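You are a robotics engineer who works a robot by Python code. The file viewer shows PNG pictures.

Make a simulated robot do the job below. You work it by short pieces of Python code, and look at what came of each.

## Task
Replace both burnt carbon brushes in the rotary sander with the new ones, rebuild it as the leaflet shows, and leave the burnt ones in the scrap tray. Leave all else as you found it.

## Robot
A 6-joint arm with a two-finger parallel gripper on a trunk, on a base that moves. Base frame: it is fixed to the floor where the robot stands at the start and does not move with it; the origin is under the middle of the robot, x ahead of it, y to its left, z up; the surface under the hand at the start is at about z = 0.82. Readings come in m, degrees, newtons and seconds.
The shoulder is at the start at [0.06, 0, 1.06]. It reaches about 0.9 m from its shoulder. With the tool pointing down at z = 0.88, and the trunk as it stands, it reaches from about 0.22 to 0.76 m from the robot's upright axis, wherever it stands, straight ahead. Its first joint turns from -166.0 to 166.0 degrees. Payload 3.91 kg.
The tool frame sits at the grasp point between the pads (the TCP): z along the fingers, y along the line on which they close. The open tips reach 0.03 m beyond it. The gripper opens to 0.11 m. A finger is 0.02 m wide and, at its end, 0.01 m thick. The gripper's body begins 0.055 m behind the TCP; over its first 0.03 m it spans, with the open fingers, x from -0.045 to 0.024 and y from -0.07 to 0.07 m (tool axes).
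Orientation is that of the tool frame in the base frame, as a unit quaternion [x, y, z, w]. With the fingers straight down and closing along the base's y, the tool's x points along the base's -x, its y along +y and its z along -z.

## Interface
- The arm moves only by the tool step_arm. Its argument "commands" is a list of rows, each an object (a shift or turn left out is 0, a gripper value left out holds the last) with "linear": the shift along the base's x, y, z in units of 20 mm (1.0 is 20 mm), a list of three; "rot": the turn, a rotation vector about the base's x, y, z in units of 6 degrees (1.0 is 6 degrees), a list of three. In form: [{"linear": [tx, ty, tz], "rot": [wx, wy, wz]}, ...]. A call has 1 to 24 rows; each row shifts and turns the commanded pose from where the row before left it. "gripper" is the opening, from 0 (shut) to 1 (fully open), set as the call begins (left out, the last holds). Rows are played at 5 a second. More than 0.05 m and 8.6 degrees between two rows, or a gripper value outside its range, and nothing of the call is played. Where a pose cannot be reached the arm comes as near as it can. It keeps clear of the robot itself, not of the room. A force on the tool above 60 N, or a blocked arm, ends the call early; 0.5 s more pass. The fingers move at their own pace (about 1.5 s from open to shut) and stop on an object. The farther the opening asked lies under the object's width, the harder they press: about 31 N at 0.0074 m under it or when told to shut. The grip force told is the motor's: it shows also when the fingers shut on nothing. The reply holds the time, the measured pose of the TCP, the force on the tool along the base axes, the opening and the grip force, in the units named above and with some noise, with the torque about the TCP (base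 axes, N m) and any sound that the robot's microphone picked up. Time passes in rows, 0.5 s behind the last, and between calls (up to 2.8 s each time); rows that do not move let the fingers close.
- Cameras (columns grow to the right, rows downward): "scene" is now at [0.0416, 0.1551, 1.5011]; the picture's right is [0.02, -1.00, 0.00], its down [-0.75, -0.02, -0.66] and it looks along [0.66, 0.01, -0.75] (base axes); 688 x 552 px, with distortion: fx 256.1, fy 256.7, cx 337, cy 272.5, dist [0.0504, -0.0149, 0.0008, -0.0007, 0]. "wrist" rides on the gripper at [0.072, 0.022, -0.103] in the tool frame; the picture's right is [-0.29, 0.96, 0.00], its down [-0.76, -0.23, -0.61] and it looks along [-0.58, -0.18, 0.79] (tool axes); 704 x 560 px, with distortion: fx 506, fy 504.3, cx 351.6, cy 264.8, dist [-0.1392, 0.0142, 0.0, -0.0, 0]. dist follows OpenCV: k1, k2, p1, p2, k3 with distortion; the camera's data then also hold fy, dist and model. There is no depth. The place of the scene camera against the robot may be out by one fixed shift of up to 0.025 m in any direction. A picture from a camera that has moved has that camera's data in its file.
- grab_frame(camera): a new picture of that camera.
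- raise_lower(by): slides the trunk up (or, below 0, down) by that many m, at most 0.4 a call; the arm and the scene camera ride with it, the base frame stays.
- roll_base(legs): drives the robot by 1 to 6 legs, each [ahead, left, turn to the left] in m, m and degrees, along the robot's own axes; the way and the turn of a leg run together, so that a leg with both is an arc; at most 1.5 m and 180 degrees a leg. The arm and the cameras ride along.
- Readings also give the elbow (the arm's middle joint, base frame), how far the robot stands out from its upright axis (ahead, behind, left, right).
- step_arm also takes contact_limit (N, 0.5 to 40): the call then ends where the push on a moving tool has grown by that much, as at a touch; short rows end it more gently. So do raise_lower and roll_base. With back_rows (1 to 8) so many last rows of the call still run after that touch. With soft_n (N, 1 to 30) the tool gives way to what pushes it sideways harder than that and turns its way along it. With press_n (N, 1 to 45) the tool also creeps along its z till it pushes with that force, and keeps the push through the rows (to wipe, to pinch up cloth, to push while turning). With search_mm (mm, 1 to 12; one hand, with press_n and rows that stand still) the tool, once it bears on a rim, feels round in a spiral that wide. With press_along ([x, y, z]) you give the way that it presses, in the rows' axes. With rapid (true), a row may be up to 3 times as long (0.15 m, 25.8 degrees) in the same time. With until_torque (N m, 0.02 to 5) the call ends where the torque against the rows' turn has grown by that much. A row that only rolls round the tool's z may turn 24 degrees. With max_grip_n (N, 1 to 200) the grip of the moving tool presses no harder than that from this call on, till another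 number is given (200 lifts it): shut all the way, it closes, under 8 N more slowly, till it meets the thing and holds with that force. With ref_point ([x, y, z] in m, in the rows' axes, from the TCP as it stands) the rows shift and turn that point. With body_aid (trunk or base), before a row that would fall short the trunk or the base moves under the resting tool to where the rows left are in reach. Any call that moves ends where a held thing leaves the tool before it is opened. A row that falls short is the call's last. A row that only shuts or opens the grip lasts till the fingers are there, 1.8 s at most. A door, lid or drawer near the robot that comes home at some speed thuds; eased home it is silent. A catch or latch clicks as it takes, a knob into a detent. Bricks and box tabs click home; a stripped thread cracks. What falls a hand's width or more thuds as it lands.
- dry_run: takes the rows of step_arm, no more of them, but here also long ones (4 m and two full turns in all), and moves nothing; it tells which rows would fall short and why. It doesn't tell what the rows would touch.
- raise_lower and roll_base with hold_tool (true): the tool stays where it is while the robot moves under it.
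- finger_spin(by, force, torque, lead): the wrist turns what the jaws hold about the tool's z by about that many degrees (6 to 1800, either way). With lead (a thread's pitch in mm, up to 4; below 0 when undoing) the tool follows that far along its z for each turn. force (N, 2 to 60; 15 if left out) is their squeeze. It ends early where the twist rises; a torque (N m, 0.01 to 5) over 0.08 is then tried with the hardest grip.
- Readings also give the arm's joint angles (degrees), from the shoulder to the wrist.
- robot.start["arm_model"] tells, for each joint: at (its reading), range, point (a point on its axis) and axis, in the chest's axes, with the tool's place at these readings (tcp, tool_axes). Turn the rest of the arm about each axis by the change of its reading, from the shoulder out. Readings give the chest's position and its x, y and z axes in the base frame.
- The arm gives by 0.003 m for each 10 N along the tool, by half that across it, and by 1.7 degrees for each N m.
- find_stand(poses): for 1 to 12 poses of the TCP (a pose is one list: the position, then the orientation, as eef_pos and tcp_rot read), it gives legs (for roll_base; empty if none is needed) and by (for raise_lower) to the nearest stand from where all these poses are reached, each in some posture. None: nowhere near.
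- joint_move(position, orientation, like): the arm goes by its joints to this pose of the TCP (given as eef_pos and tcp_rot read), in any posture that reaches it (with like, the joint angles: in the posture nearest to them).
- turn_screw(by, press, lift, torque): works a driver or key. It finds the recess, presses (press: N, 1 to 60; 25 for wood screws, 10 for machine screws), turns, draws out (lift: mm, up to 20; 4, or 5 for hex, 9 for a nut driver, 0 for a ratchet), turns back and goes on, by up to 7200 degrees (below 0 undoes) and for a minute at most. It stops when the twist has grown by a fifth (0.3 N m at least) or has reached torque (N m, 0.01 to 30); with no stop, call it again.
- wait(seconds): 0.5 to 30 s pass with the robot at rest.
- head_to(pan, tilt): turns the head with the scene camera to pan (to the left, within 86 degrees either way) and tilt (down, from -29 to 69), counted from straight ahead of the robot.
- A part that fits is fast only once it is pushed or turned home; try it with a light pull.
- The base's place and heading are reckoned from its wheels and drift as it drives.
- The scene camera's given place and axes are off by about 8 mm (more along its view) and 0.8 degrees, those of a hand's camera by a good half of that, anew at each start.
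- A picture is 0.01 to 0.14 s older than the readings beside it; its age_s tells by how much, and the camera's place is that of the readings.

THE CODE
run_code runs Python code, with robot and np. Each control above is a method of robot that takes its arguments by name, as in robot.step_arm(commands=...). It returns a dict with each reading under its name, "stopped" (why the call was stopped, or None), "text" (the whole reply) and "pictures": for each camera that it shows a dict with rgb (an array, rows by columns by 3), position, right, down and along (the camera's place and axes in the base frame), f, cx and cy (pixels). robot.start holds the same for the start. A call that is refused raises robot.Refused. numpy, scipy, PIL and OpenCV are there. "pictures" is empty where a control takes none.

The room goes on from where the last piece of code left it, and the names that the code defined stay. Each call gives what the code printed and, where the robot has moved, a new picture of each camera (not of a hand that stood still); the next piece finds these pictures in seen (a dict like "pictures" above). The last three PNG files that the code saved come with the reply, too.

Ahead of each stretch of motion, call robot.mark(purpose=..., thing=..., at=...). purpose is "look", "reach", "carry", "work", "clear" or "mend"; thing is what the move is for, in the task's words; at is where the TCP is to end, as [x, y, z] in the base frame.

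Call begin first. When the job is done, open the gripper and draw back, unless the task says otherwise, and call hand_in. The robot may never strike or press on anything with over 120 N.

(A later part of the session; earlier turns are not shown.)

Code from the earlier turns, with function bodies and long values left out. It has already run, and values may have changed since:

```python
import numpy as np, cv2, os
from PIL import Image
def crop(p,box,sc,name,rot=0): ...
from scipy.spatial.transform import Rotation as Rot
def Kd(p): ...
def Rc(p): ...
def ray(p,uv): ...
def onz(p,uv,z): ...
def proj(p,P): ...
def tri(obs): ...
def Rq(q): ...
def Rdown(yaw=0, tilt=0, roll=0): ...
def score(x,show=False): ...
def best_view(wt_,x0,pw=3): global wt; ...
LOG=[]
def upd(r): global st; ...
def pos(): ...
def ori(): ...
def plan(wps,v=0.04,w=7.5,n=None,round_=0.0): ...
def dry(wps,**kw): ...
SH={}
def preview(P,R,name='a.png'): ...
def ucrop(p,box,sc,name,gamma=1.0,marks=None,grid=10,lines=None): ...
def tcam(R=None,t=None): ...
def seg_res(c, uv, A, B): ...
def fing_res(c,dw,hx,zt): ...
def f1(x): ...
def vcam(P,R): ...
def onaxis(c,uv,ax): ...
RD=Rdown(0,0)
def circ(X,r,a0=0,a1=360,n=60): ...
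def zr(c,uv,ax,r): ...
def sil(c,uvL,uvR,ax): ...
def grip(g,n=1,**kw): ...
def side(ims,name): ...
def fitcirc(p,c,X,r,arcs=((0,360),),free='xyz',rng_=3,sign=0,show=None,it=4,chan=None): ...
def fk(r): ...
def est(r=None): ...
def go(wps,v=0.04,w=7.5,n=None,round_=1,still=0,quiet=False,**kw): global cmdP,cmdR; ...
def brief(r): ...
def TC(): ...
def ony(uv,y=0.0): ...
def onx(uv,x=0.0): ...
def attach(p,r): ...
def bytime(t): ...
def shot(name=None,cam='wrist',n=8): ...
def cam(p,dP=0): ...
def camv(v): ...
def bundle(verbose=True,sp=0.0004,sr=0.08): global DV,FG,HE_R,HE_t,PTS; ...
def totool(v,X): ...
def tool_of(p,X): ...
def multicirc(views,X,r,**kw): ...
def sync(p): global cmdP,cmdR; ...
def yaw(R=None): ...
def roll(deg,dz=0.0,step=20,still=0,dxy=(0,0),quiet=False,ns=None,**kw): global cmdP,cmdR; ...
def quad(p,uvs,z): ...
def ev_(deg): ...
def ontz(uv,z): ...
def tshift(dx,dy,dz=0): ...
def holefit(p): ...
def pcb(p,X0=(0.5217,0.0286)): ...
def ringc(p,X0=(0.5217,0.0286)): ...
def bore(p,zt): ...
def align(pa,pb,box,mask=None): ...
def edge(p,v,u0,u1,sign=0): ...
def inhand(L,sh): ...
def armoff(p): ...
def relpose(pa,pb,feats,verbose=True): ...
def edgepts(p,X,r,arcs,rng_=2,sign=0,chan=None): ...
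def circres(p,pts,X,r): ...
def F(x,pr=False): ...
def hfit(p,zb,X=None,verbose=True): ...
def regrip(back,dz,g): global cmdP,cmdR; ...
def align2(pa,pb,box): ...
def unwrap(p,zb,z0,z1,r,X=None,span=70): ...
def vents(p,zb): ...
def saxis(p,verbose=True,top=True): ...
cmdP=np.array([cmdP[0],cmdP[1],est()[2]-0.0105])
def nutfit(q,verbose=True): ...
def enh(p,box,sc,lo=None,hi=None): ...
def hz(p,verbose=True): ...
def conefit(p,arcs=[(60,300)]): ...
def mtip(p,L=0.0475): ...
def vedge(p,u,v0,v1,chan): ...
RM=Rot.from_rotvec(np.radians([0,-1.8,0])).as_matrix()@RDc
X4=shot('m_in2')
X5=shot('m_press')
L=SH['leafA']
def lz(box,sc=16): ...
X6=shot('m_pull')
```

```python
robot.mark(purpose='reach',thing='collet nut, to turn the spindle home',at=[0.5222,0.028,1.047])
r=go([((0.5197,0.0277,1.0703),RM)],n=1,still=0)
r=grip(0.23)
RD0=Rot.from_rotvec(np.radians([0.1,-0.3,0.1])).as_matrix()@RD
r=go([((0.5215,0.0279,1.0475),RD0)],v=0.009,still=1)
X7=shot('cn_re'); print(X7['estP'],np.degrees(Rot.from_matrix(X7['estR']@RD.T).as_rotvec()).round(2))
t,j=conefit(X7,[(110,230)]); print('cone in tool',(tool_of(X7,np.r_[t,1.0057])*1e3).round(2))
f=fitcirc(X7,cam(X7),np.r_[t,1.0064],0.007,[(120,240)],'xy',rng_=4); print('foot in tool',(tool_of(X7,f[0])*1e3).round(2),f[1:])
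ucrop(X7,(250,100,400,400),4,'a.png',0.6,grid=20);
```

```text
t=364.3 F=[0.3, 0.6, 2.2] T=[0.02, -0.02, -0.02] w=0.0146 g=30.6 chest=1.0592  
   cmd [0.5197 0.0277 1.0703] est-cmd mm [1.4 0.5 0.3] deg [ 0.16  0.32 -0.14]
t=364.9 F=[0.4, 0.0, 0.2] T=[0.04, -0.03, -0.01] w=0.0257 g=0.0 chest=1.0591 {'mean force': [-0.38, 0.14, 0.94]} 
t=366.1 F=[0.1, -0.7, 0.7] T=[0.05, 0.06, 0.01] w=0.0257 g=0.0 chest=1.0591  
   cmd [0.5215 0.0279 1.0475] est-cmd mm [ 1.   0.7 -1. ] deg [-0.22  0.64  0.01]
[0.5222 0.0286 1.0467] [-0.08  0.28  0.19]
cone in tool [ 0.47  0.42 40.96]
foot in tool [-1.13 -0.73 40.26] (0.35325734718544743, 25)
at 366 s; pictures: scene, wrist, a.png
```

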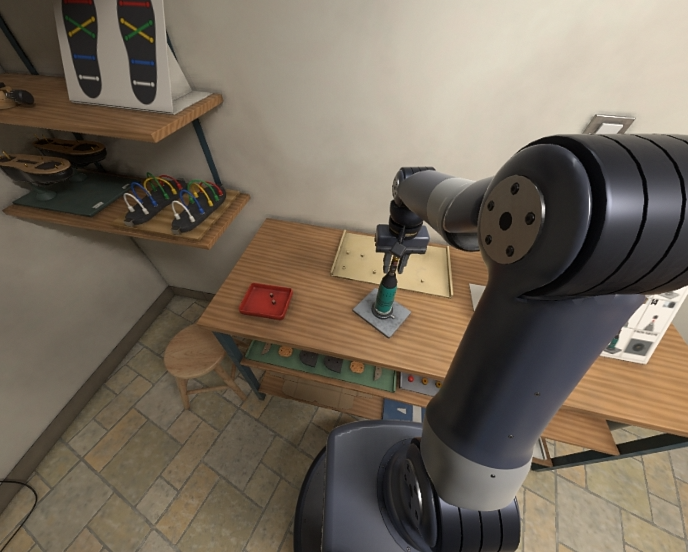

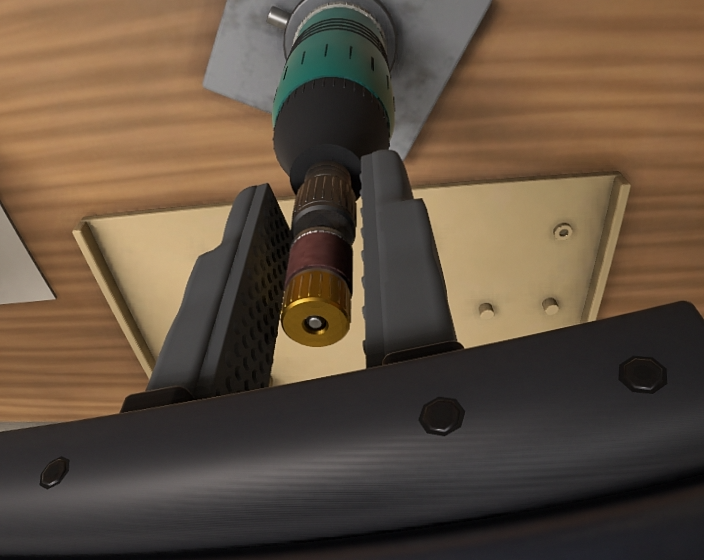

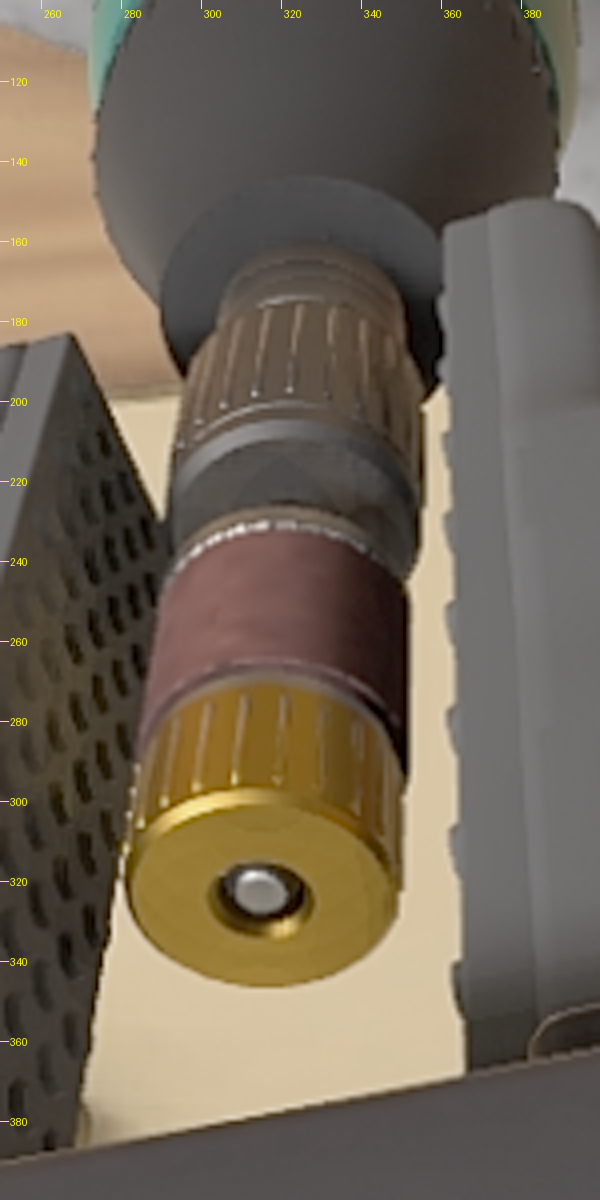

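```python
r=grip(0.0)
X8=shot('cn_re_g')
robot.mark(purpose='work',thing='spindle: turn home',at=[0.5222,0.028,1.046])
r=roll(-162,dz=-0.002,step=12,still=1,press_n=6,until_torque=0.15)
X9=shot('cn_tw1'); print(X9['estP'],np.degrees(Rot.from_matrix(X9['estR']@Rdown(yaw(),0).T).as_rotvec()).round(2))
side([ucrop(p,(250,100,400,360),4,None,0.6,grid=20) for p in [X8,X9]],'a.png')
```

```text
t=366.7 F=[-0.2, 0.1, 0.1] T=[-0.02, -0.02, 0.02] w=0.016 g=30.7 chest=1.0591 {'mean force': [-0.1, -0.06, 0.11]} 
t=370.1 F=[-0.1, 0.6, 5.9] T=[0.01, 0.0, -0.01] w=0.016 g=31.0 chest=1.0592  
   cmd [0.5215 0.0279 1.0455] est-cmd [ 1.6 -0.2  1.8] yaw -162.2 J7 165.9
[0.5226 0.0279 1.0471] [-0.06 -0.11 -0.01]
at 370 s; pictures: scene, wrist, a.png
```

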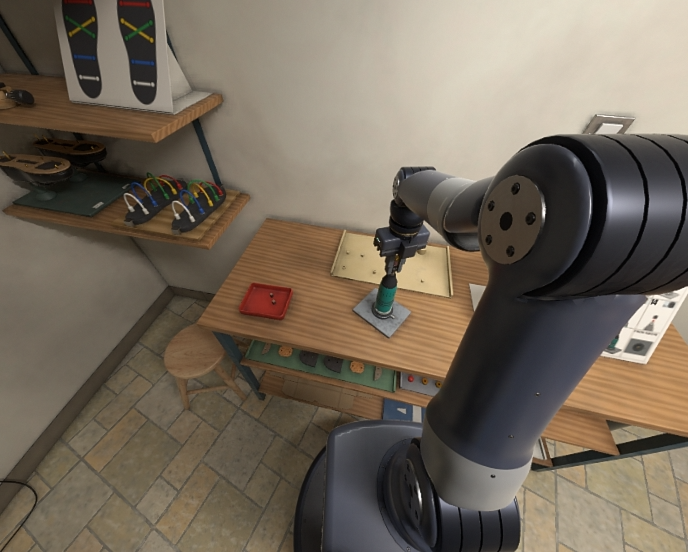

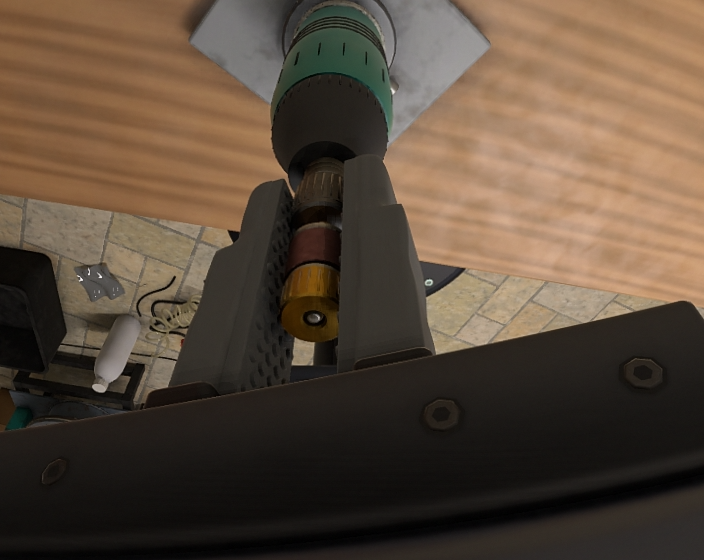

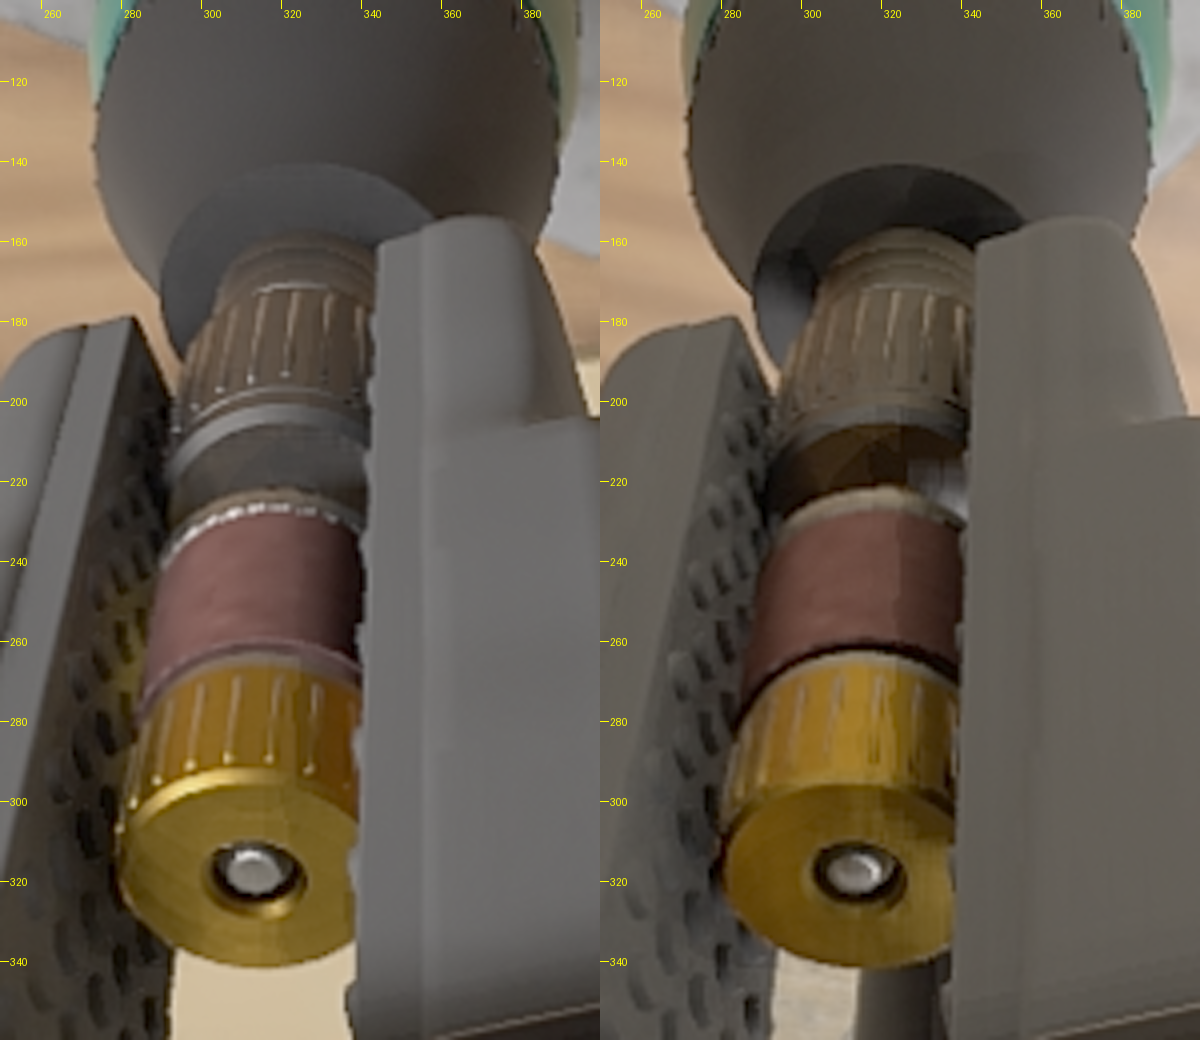

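```python
p=X7; c=cam(p); ax=(p['estP']+p['estR']@np.array([0.0007,0.0003,0]))[:2]
side([enh(p,(275,200,365,350),8),enh(SH['g1'],(285,165,360,285),10)],'a.png')
for v,rl,rr in [(190,(291,300),(349,358)),(215,(287,296),(351,359)),(246,(287,294),(348,356)),(250,(286,293),(348,356)),(256,(285,292),(348,356)),(265,(283,290),(348,356)),(275,(282,289),(348,356)),(285,(280,287),(348,356)),(300,(278,286),(346,354)),(315,(277,285),(346,354))]:
    L_,R_=edge(p,v,*rl),edge(p,v,*rr); d=sil(c,(L_,v),(R_,v),ax); o,vv=ray(c,((L_+R_)/2,v)); s=np.dot(ax-o[:2],vv[:2])/np.dot(vv[:2],vv[:2])
    print(v,round(L_,1),round(R_,1),'dia',round(d[0],2),'z',round((o+s*vv)[2],4))
```

```text
190 292.5 352.6 dia 17.3 z 1.0129
215 291.9 356.1 dia 17.15 z 1.0264
246 290.4 351.5 dia 14.96 z 1.0408
250 289.2 352.3 dia 15.29 z 1.0425
256 288.9 352.4 dia 15.15 z 1.0449
265 287.2 352.3 dia 15.17 z 1.0485
275 285.6 352.3 dia 15.16 z 1.0522
285 284.0 352.2 dia 15.13 z 1.0558
300 282.3 350.4 dia 14.58 z 1.0609
315 279.3 350.5 dia 14.73 z 1.0656
at 370 s; pictures: a.png
```

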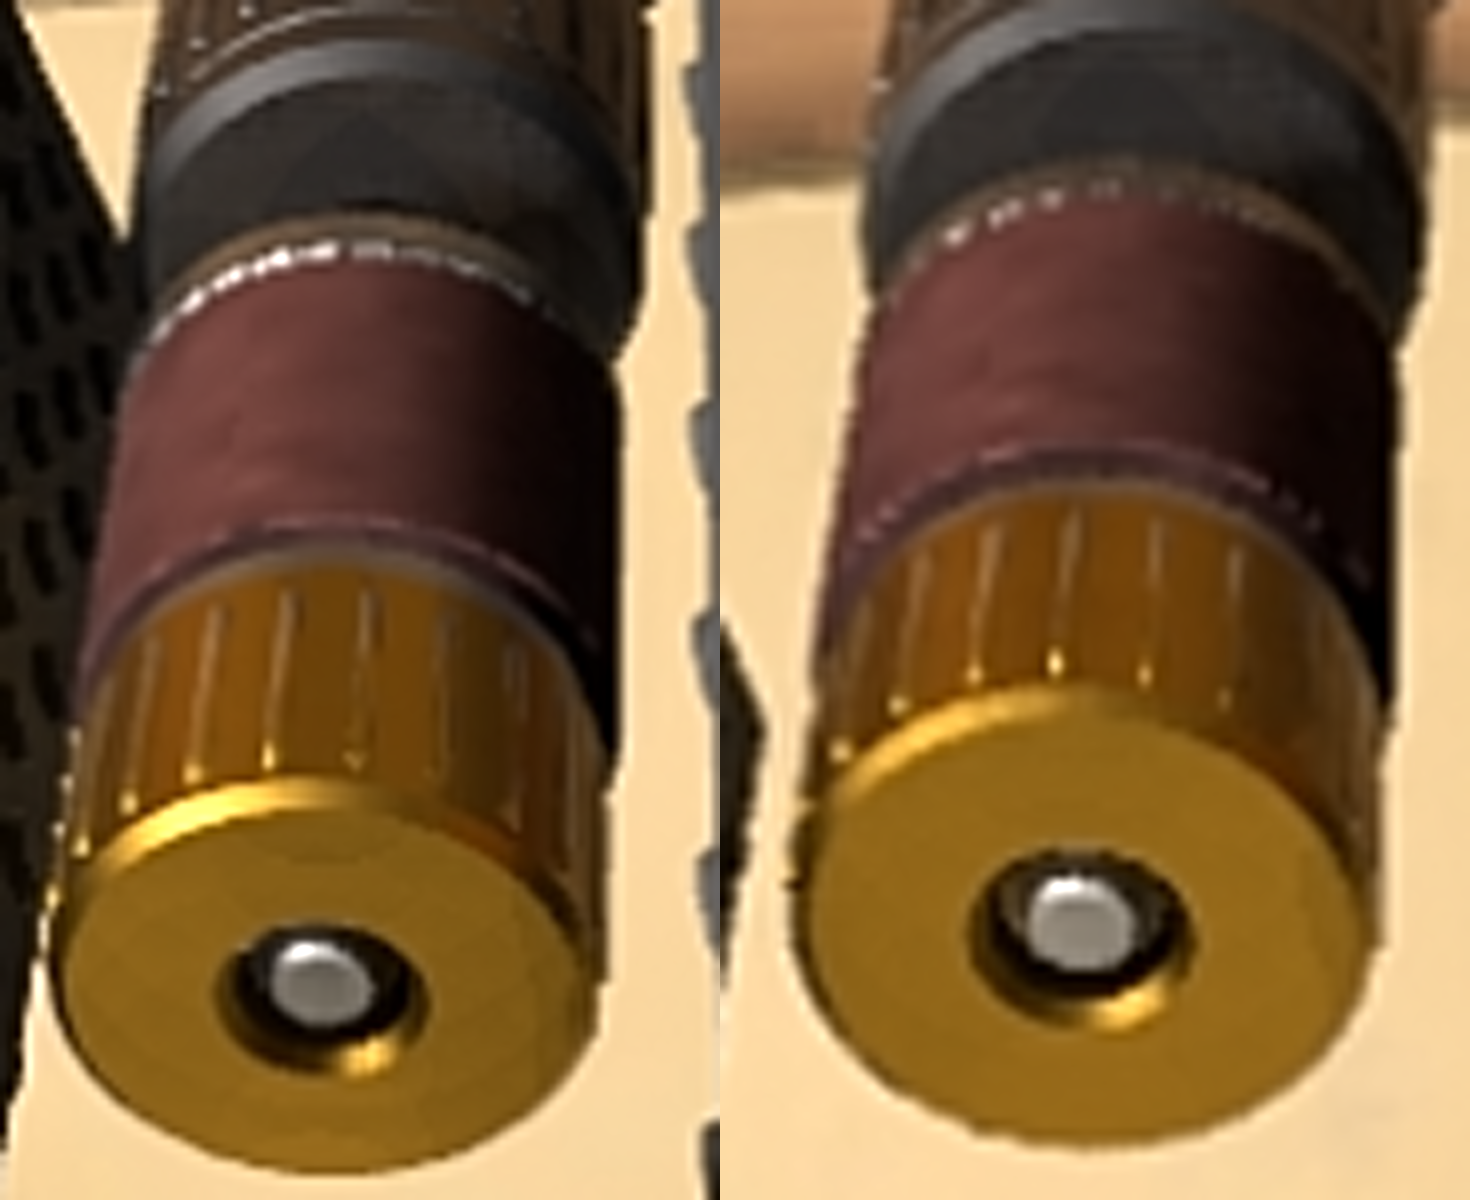

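```python
r=roll(324,dz=0.0015,step=20,still=1,press_n=1,until_torque=0.15)
X10=shot('cn_tw2'); print(X10['estP'],r.get('heard'))
if not r.get('heard') and not r['stopped']:
    r=roll(-324,dz=-0.004,step=16,still=1,press_n=15,until_torque=0.2)
    X11=shot('cn_tw3'); print(X11['estP'],r.get('heard'))
    side([ucrop(p,(250,100,400,360),4,None,0.6,grid=20) for p in [X9,X10,X11]],'a.png')
```

```text
t=374.1 F=[-1.3, -0.7, 1.2] T=[0.01, -0.01, 0.01] w=0.016 g=30.4 chest=1.0591  
   cmd [0.5215 0.0279 1.047 ] est-cmd [ 1.4 -0.1  0.2] yaw 162.2 J7 -158.3
[0.5228 0.0279 1.0476] None
t=378.9 F=[0.1, -0.1, 14.7] T=[0.02, -0.03, 0.03] w=0.0154 g=31.4 chest=1.0597  
   cmd [0.5215 0.0279 1.043 ] est-cmd [1.9 0.1 3.1] yaw -161.8 J7 165.8
[0.5233 0.0282 1.0461] None
at 379 s; pictures: scene, wrist, a.png
```

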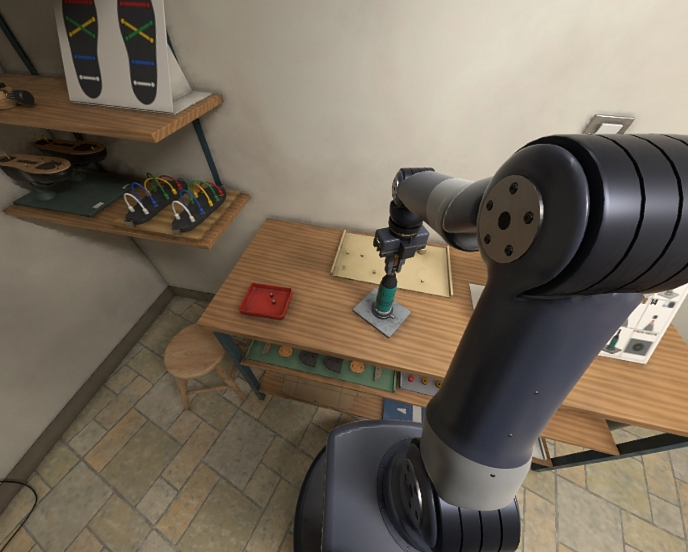

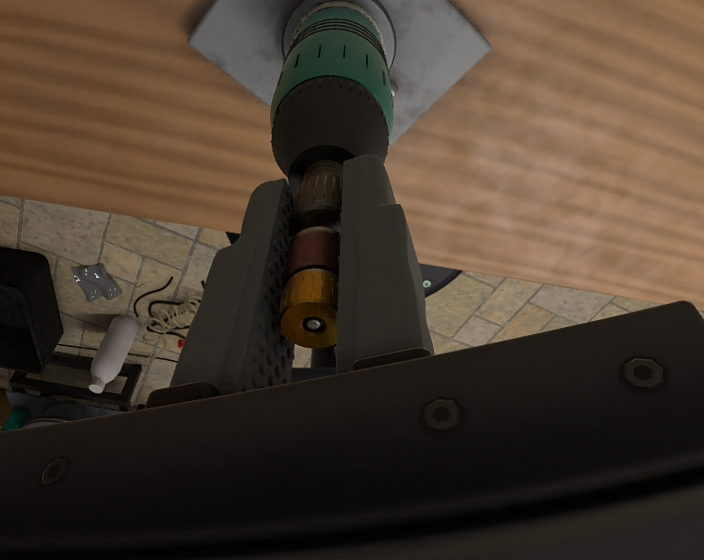

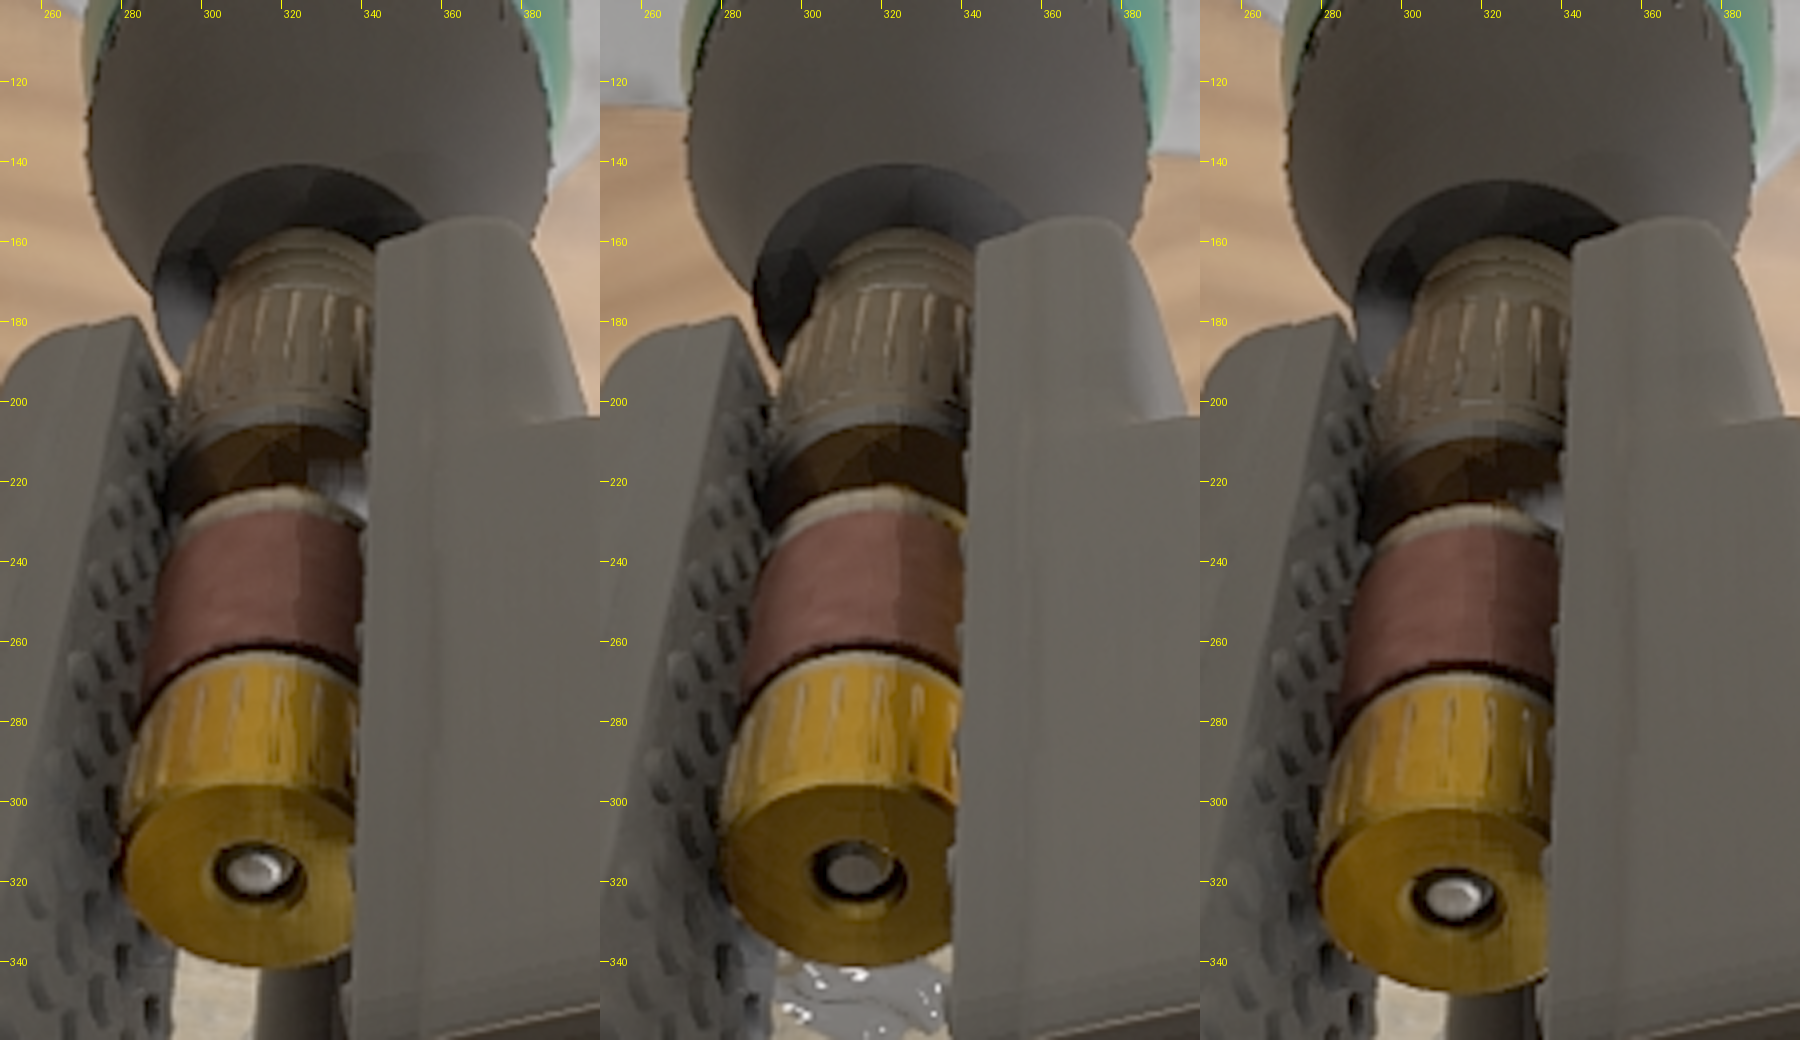

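```python
cmdP=np.array([cmdP[0],cmdP[1],est()[2]-0.005])
r=go([(cmdP+[-0.0003,0,0.0095],None)],n=4,still=5)
X12=shot('cn_pull6'); print(X12['estP'],X11['estP'])
for nm,box in dict(pin=(300,310,330,338),cnut=(300,175,338,215),cone=(295,135,350,160)).items(): print(nm,align(X11,X12,box))
```

```text
t=380.8 F=[0.1, 0.4, 0.6] T=[0.0, -0.01, 0.03] w=0.0154 g=30.9 chest=1.0595 {'mean force': [0.22, -0.11, 0.16]} 
   cmd [0.5212 0.0279 1.0506] est-cmd mm [ 0.8 -0.4 -2.1] deg [ 0.08 -0.27  0.09]
[0.5216 0.0277 1.0489] [0.5233 0.0282 1.0461]
pin (array([-0.05, -0.08]), np.float64(0.99))
cnut (array([ 0.02, -0.01]), np.float64(0.96))
cone (array([ 0.25, -5.39]), np.float64(0.86))
at 381 s; pictures: scene, wrist
```

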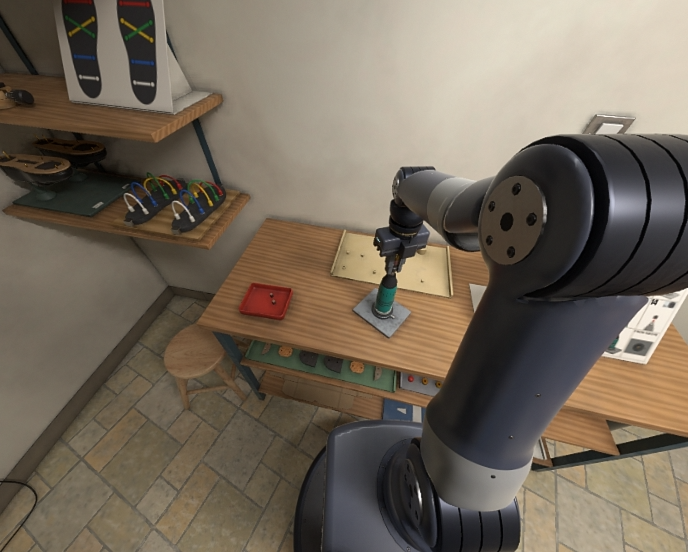

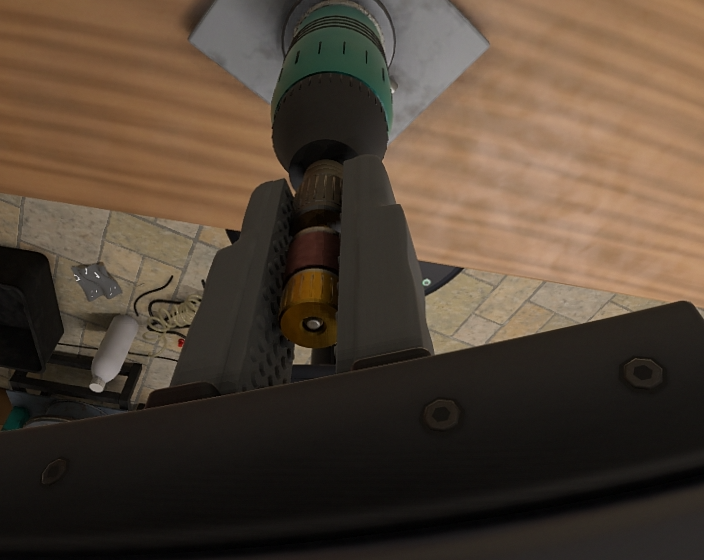

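```python
robot.mark(purpose='work',thing='spindle: press home through the mandrel',at=[0.5225,0.028,1.097])
r=go([(cmdP+[0.0003,0,-0.0035],None)],n=1,quiet=True)
r=grip(0.23)
X13=shot('cn_free_m162'); print(X13['estP'])
r=go([((cmdP[0],cmdP[1],1.106),Rdown(-135,0))],n=4,still=0)
X14=shot('top_hov'); print(X14['estP'])
c=cam(X14); P=X14['estP']
h=fitcirc(X14,c,np.r_[P[:2]+(X14['estR']@[0.0011,0.0003,0])[:2],1.0692],0.0069,[(0,360)],'xy',rng_=7,chan=[0,0,1]); print(h,(tool_of(X14,h[0])*1e3).round(2))
ucrop(X14,(270,60,390,230),6,'a.png',0.6,grid=10,lines=[proj(c,h[0][:3]+0.0069*np.c_[np.cos(np.arange(0,6.3,.1)),np.sin(np.arange(0,6.3,.1)),0*np.arange(0,6.3,.1)])]);
```

```text
t=382.0 F=[0.3, -0.3, -0.6] T=[0.0, 0.02, 0.03] w=0.0257 g=0.1 chest=1.0595 {'mean force': [-0.29, 0.26, 1.32]} 
[0.5224 0.0274 1.0447]
t=383.2 F=[-0.3, 0.1, -0.2] T=[0.0, -0.02, 0.01] w=0.0257 g=0.1 chest=1.0595  
   cmd [0.5215 0.0279 1.106 ] est-cmd mm [-0.7 -1.  -1.7] deg [-0.02 -0.26  0.18]
[0.5208 0.0272 1.1045]
(array([0.5232, 0.0274, 1.0692, 0.0069]), 0.418234749738401, 50) [ 1.68  1.47 35.33]
at 383 s; pictures: scene, wrist, a.png
```

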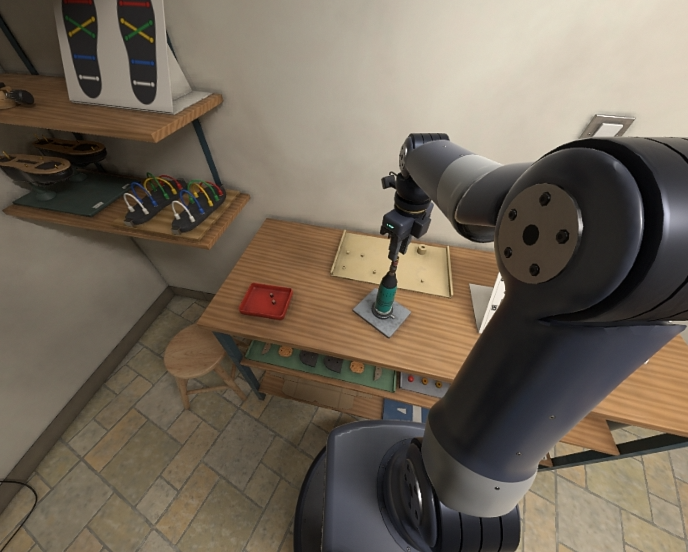

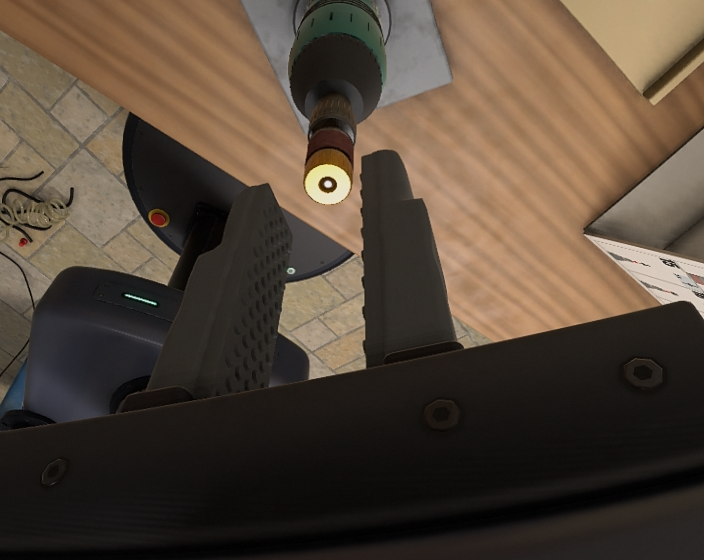

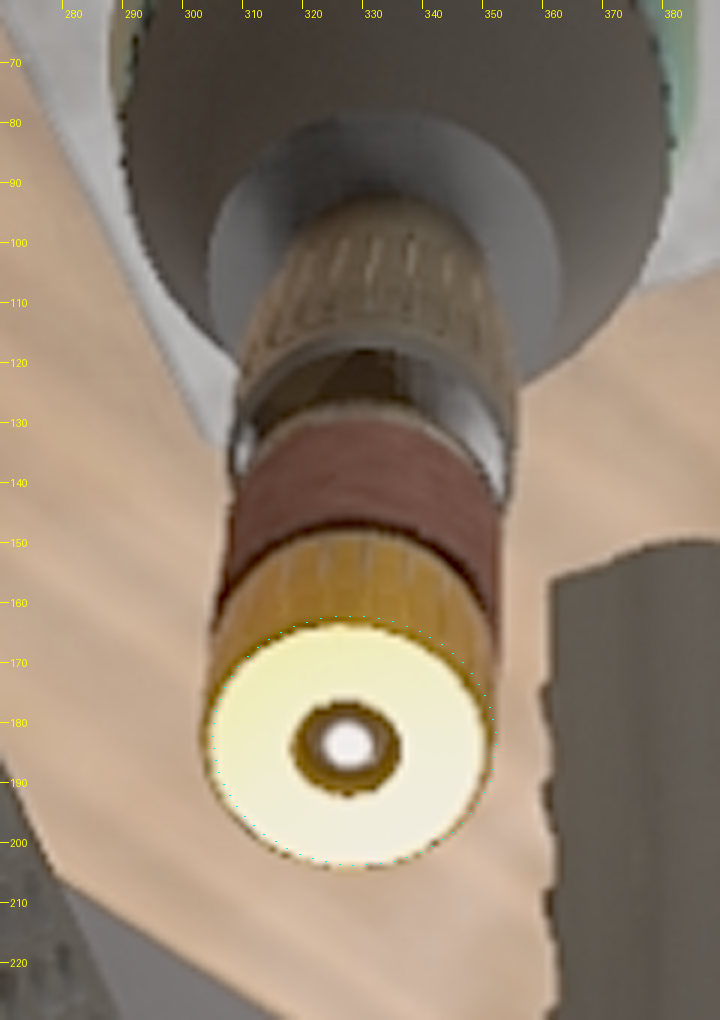

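```python
r=grip(0.0)
d=X14['estR']@np.array([0.0004,0.0009,0])
r=go([(cmdP+[d[0],d[1],-0.006],None)],n=1,still=8,press_n=45)
X15=shot('top_press'); print(X15['estP'],r.get('heard'))
ucrop(X15,(270,60,390,230),6,'a.png',0.6,grid=10);
```

```text
t=383.9 F=[-0.6, 0.3, 1.1] T=[0.02, 0.02, -0.02] w=0.0001 g=21.1 chest=1.0595 {'mean force': [0.08, 0.19, -0.02]} 
t=386.1 F=[-1.2, -0.7, 45.7] T=[-0.01, 0.04, -0.01] w=0.0001 g=22.0 chest=1.06 {'mean force': [-1.37, 0.03, 39.65]} 
   cmd [0.5219 0.0274 1.0974] est-cmd mm [0. 0. 0.] deg [ 0.23 -1.15 -0.33]
[0.5219 0.0274 1.0975] None
at 386 s; pictures: scene, wrist, a.png
```

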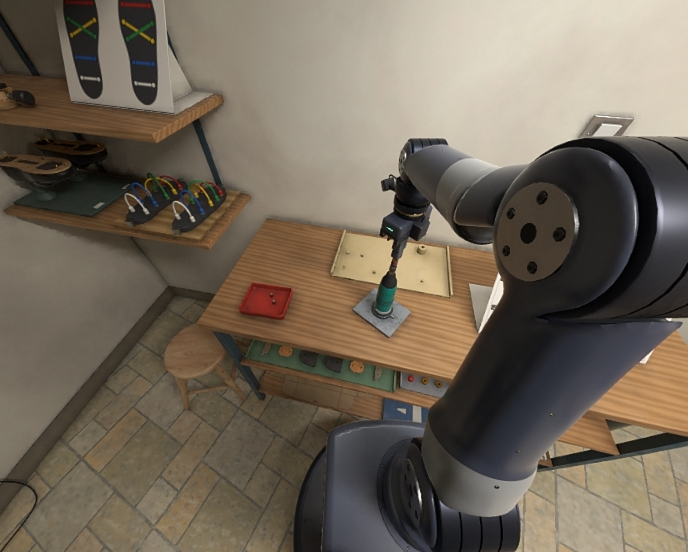

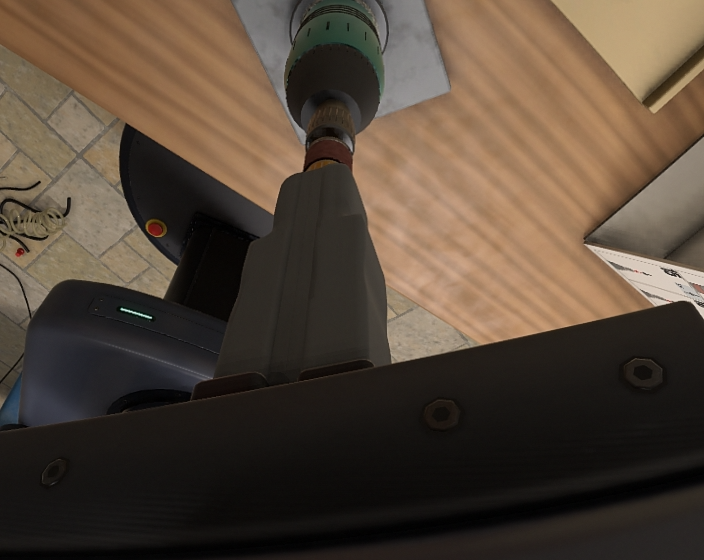

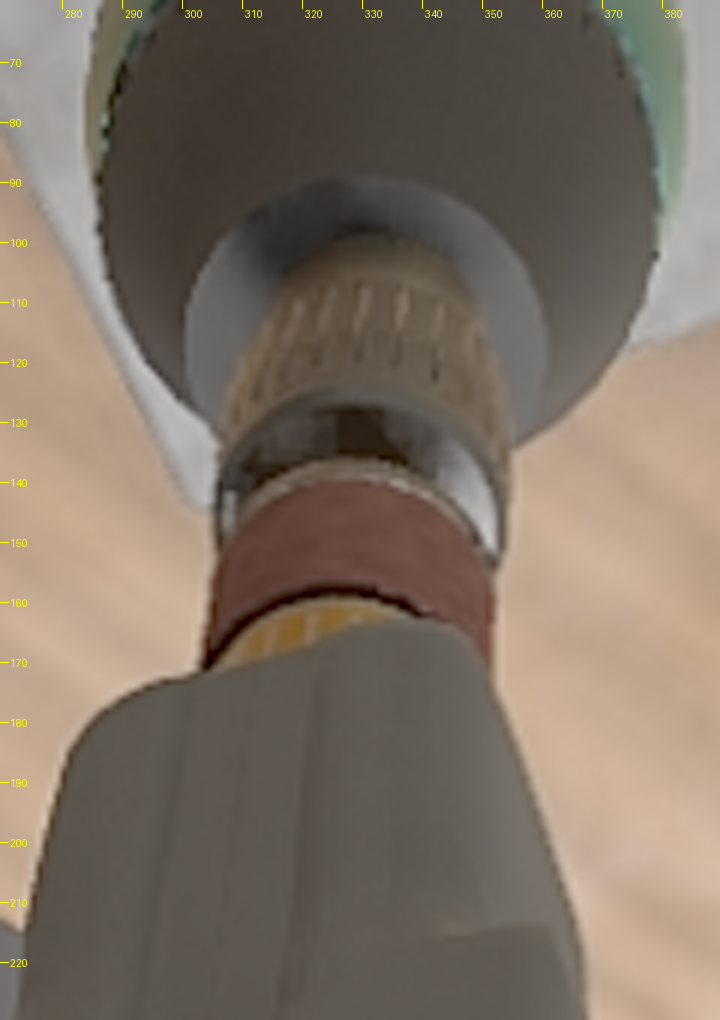

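```python
import inspect
print(cmdP, est())
print(LOG[-1]['text'] if isinstance(LOG[-1],dict) else LOG[-1])
```

```text
[0.5219 0.0274 1.0974] [0.5219 0.0274 1.0974]
time: 386.1
eef_pos: [0.5219, 0.0278, 1.0963]
tcp_rot: [0.925, 0.38, 0.01, 0.002]
ft_force: [-1.2, -0.7, 45.7]
mean force: [-1.37, 0.03, 39.65]
ft_torque: [-0.01, 0.04, -0.01]
width: 0.0001
grasp_force: 22.0
joint angles: [-3.6, 20.9, 0.0, 82.8, 0.2, 75.1, 138.9]
elbow: [0.2, 0.0058, 1.4109]
joints allow a turn about the tool's z of: [30.0, -310.0]
trunk travel left (down, up): [-0.5, 0.09]
robot x, y, heading: [0.0385, -0.0006, -0.1]
stands out: [0.572, 0.296, 0.296, 0.296]
chest position: [0.0376, -0.0004, 1.06]
chest axes: [[1.0, 0.0005, 0.0017], [-0.0005, 1.0, -0.0004], [-0.0017, 0.0004, 1.0]]
head pan, tilt: [1.2, 48.9]
at 386 s; pictures: none, as the robot has not moved
```

```python
robot.mark(purpose='clear',thing='brass nut on the mandrel',at=[0.522,0.028,1.106])
cmdP[2]=est()[2]-0.015
r=go([(np.array([0.5219,0.0274,1.106]),None)],v=0.03,still=2)
print(r['text'])
import os
print(sorted(os.listdir('shots')))
print(sorted([f for f in os.listdir('.') if f.endswith('.png')]))
```

```text
t=386.7 F=[-0.2, 0.2, 0.6] T=[0.02, 0.01, -0.05] w=0.0001 g=20.9 chest=1.0595 {'mean force': [0.25, 0.4, 0.17]} 
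   cmd [0.5219 0.0274 1.106 ] est-cmd mm [-0.  -0.5 -4.5] deg [ 0.09 -0.21 -0.23]
time: 386.7
eef_pos: [0.5222, 0.0272, 1.1012]
tcp_rot: [0.925, 0.381, 0.002, 0.0]
ft_force: [-0.2, 0.2, 0.6]
mean force: [0.25, 0.4, 0.17]
ft_torque: [0.02, 0.01, -0.05]
width: 0.0001
grasp_force: 20.9
joint angles: [-3.5, 20.8, 0.0, 82.0, 0.1, 77.0, 138.9]
elbow: [0.2, 0.0058, 1.4109]
joints allow a turn about the tool's z of: [30.0, -310.0]
trunk travel left (down, up): [-0.5, 0.09]
robot x, y, heading: [0.0385, -0.0006, -0.1]
stands out: [0.574, 0.296, 0.296, 0.296]
chest position: [0.0398, 0.0004, 1.0595]
chest axes: [[1.0, 0.0005, -0.0006], [-0.0005, 1.0, -0.0005], [0.0006, 0.0005, 1.0]]
head pan, tilt: [1.2, 48.9]
['a_at.npy', 'a_at2.npy', 'a_g.npy', 'a_g2.npy', 'a_hov.npy', 'a_hov2.npy', 'a_hov3.npy', 'a_hov4.npy', 'a_in.npy', 'a_in2.npy', 'a_in3.npy', 'a_left.npy', 'a_pre.npy', 'a_pre2.npy', 'a_rel.npy', 'a_rel2.npy', 'a_up1.npy', 'a_up2.npy', 'b1_at.npy', 'b1_g.npy', 'b1_hov.npy', 'b1_hov2.npy', 'b1_in.npy', 'b1_left.npy', 'b1_pre.npy', 'b2_at.npy', 'b2_at2.npy', 'b2_dn.npy', 'b2_g.npy', 'b2_g2.npy', 'b2_hov.npy', 'b2_hov2.npy', 'b2_hov3.npy', 'b2_hov4.npy', 'b2_in.npy', 'b2_in2.npy', 'b2_left.npy', 'b2_left2.npy', 'b2_left3.npy', 'b2_pre.npy', 'b2_pre2.npy', 'b2_re.npy', 'b2_re2.npy', 'br1_at.npy', 'br1_g.npy', 'br1_up.npy', 'br2_at.npy', 'br2_g.npy', 'br2_pre.npy', 'br2_up.npy', 'br_v1.npy', 'br_v2.npy', 'cn_free_m162.npy', 'cn_g.npy', 'cn_p.npy', 'cn_p2.npy', 'cn_pre.npy', 'cn_pull6.npy', 'cn_re.npy', 'cn_re_g.npy', 'cn_tw1.npy', 'cn_tw2.npy', 'cn_tw3.npy', 'cn_up.npy', 'g1.npy', 'g1c.npy', 'g1p.npy', 'g1p2.npy', 'h_100b.npy', 'h_170.npy', 'h_330.npy', 'h_498.npy', 'h_658.npy', 'h_758.npy', 'h_at.npy', 'h_at2.npy', 'h_back0.npy', 'h_dn.npy', 'h_dnmat.npy', 'h_done.npy', 'h_g.npy',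 'h_g2.npy', 'h_hov.npy', 'h_hov2.npy', 'h_hov3.npy', 'h_in.npy', 'h_left.npy', 'h_p.npy', 'h_p2.npy', 'h_p3.npy', 'h_pre.npy', 'h_pull.npy', 'h_pull2.npy', 'h_s1.npy', 'h_s2.npy', 'h_s2a.npy', 'h_s3.npy', 'h_s3a.npy', 'h_s4.npy', 'h_s5.npy', 'h_s6.npy', 'h_s7.npy', 'h_tw.npy', 'h_tw100.npy', 'h_tw14.npy', 'h_tw40.npy', 'h_up1.npy', 'h_up2.npy', 'in1.npy', 'm_g2.npy', 'm_hov.npy', 'm_hov2.npy', 'm_hov3.npy', 'm_hov4.npy', 'm_in.npy', 'm_in2.npy', 'm_left.npy', 'm_pre2.npy', 'm_press.npy', 'm_pull.npy', 'm_up.npy', 'nc_at.npy', 'nc_dn.npy', 'nc_g.npy', 'nc_p.npy', 'nc_tw.npy', 'pre1.npy', 's_at.npy', 's_dn.npy', 's_g.npy', 's_g2.npy', 's_hov.npy', 's_hov2.npy', 's_in.npy', 's_left.npy', 's_left2.npy', 's_p.npy', 's_pre.npy', 's_pre2.npy', 's_up.npy', 'sp_dn.npy', 'sp_g2.npy', 'sp_g3.npy', 'sp_hov.npy', 'sp_hov2.npy', 'sp_hov3.npy', 'sp_hov4.npy', 'sp_hov5.npy', 'sp_hov6.npy', 'sp_in.npy', 'sp_in2.npy', 'sp_left.npy', 'sp_left2.npy', 'sp_pre2.npy', 'sp_press.npy', 'sp_press2.npy', 'sp_press3.npy', 'sp_press4.npy', 'sp_pull.npy', 'sp_pull2.npy', 'sp_pull3.npy', 'sp_pull4.npy', 'sp_pull5.npy', 'sp_rel.npy', 'sp_rel2.npy', 'sp_rel3.npy', 'top_hov.npy', 'top_press.npy', 'tray1.npy', 'tray1_left.npy', 'tray2.npy', 'tray2_left.npy']
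['a.png', 'b.png', 'c.png', 'shot_leafA.png']
at 387 s; pictures: scene, wrist
```

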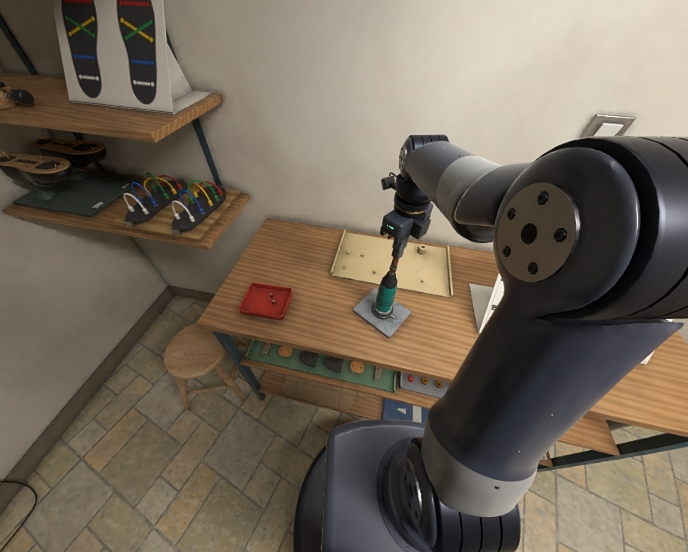

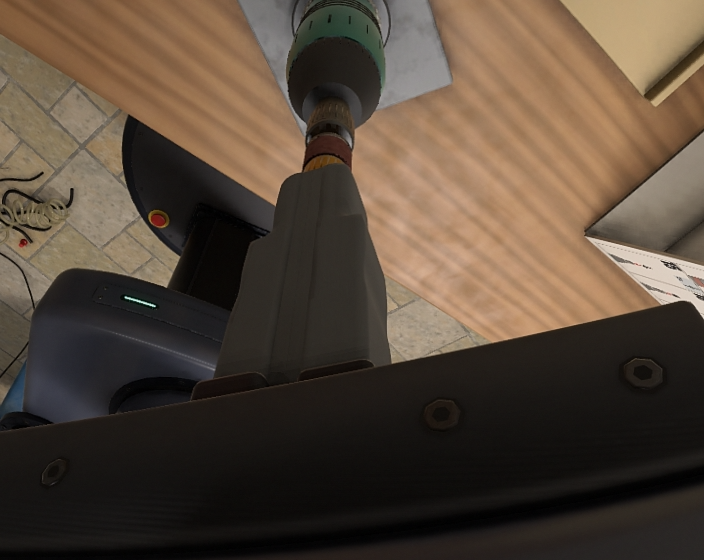

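```python
sync(shot('top_unl')); print(cmdP)
print(os.getcwd())
print(len(LOG))
def summ(r):
    t=r['text'] if isinstance(r,dict) else str(r)
    heard=[l for l in t.split('\n') if any(k in l.lower() for k in ('heard','sound','microphone'))]
    return heard
for i,r in enumerate(LOG):
    h=summ(r)
    if h: print(i,r['time'],np.round(r['eef_pos'],4),r['ft_force'],r['width'],h)
print([k for k in SH.keys() if 'leaf' in k.lower()])
from PIL import Image
im=Image.open('shot_leafA.png'); print(im.size); im.save('a.png')
```

```text
[0.5216 0.0271 1.1018]
/workdir/runs/start0
223
7 17.3 [0.52   0.0276 1.0803] [-0.3, 0.2, -0.5] 0.0144 ['heard: pop']
18 34.8 [0.5199 0.0295 1.0586] [0.4, 0.1, 0.4] 0.0159 ['heard: pop']
206 360.4 [0.5209 0.0281 1.0727] [0.5, -0.7, 1.6] 0.0146 ['heard: snap']
['leafA']
(704, 560)
at 387 s; pictures: a.png
```

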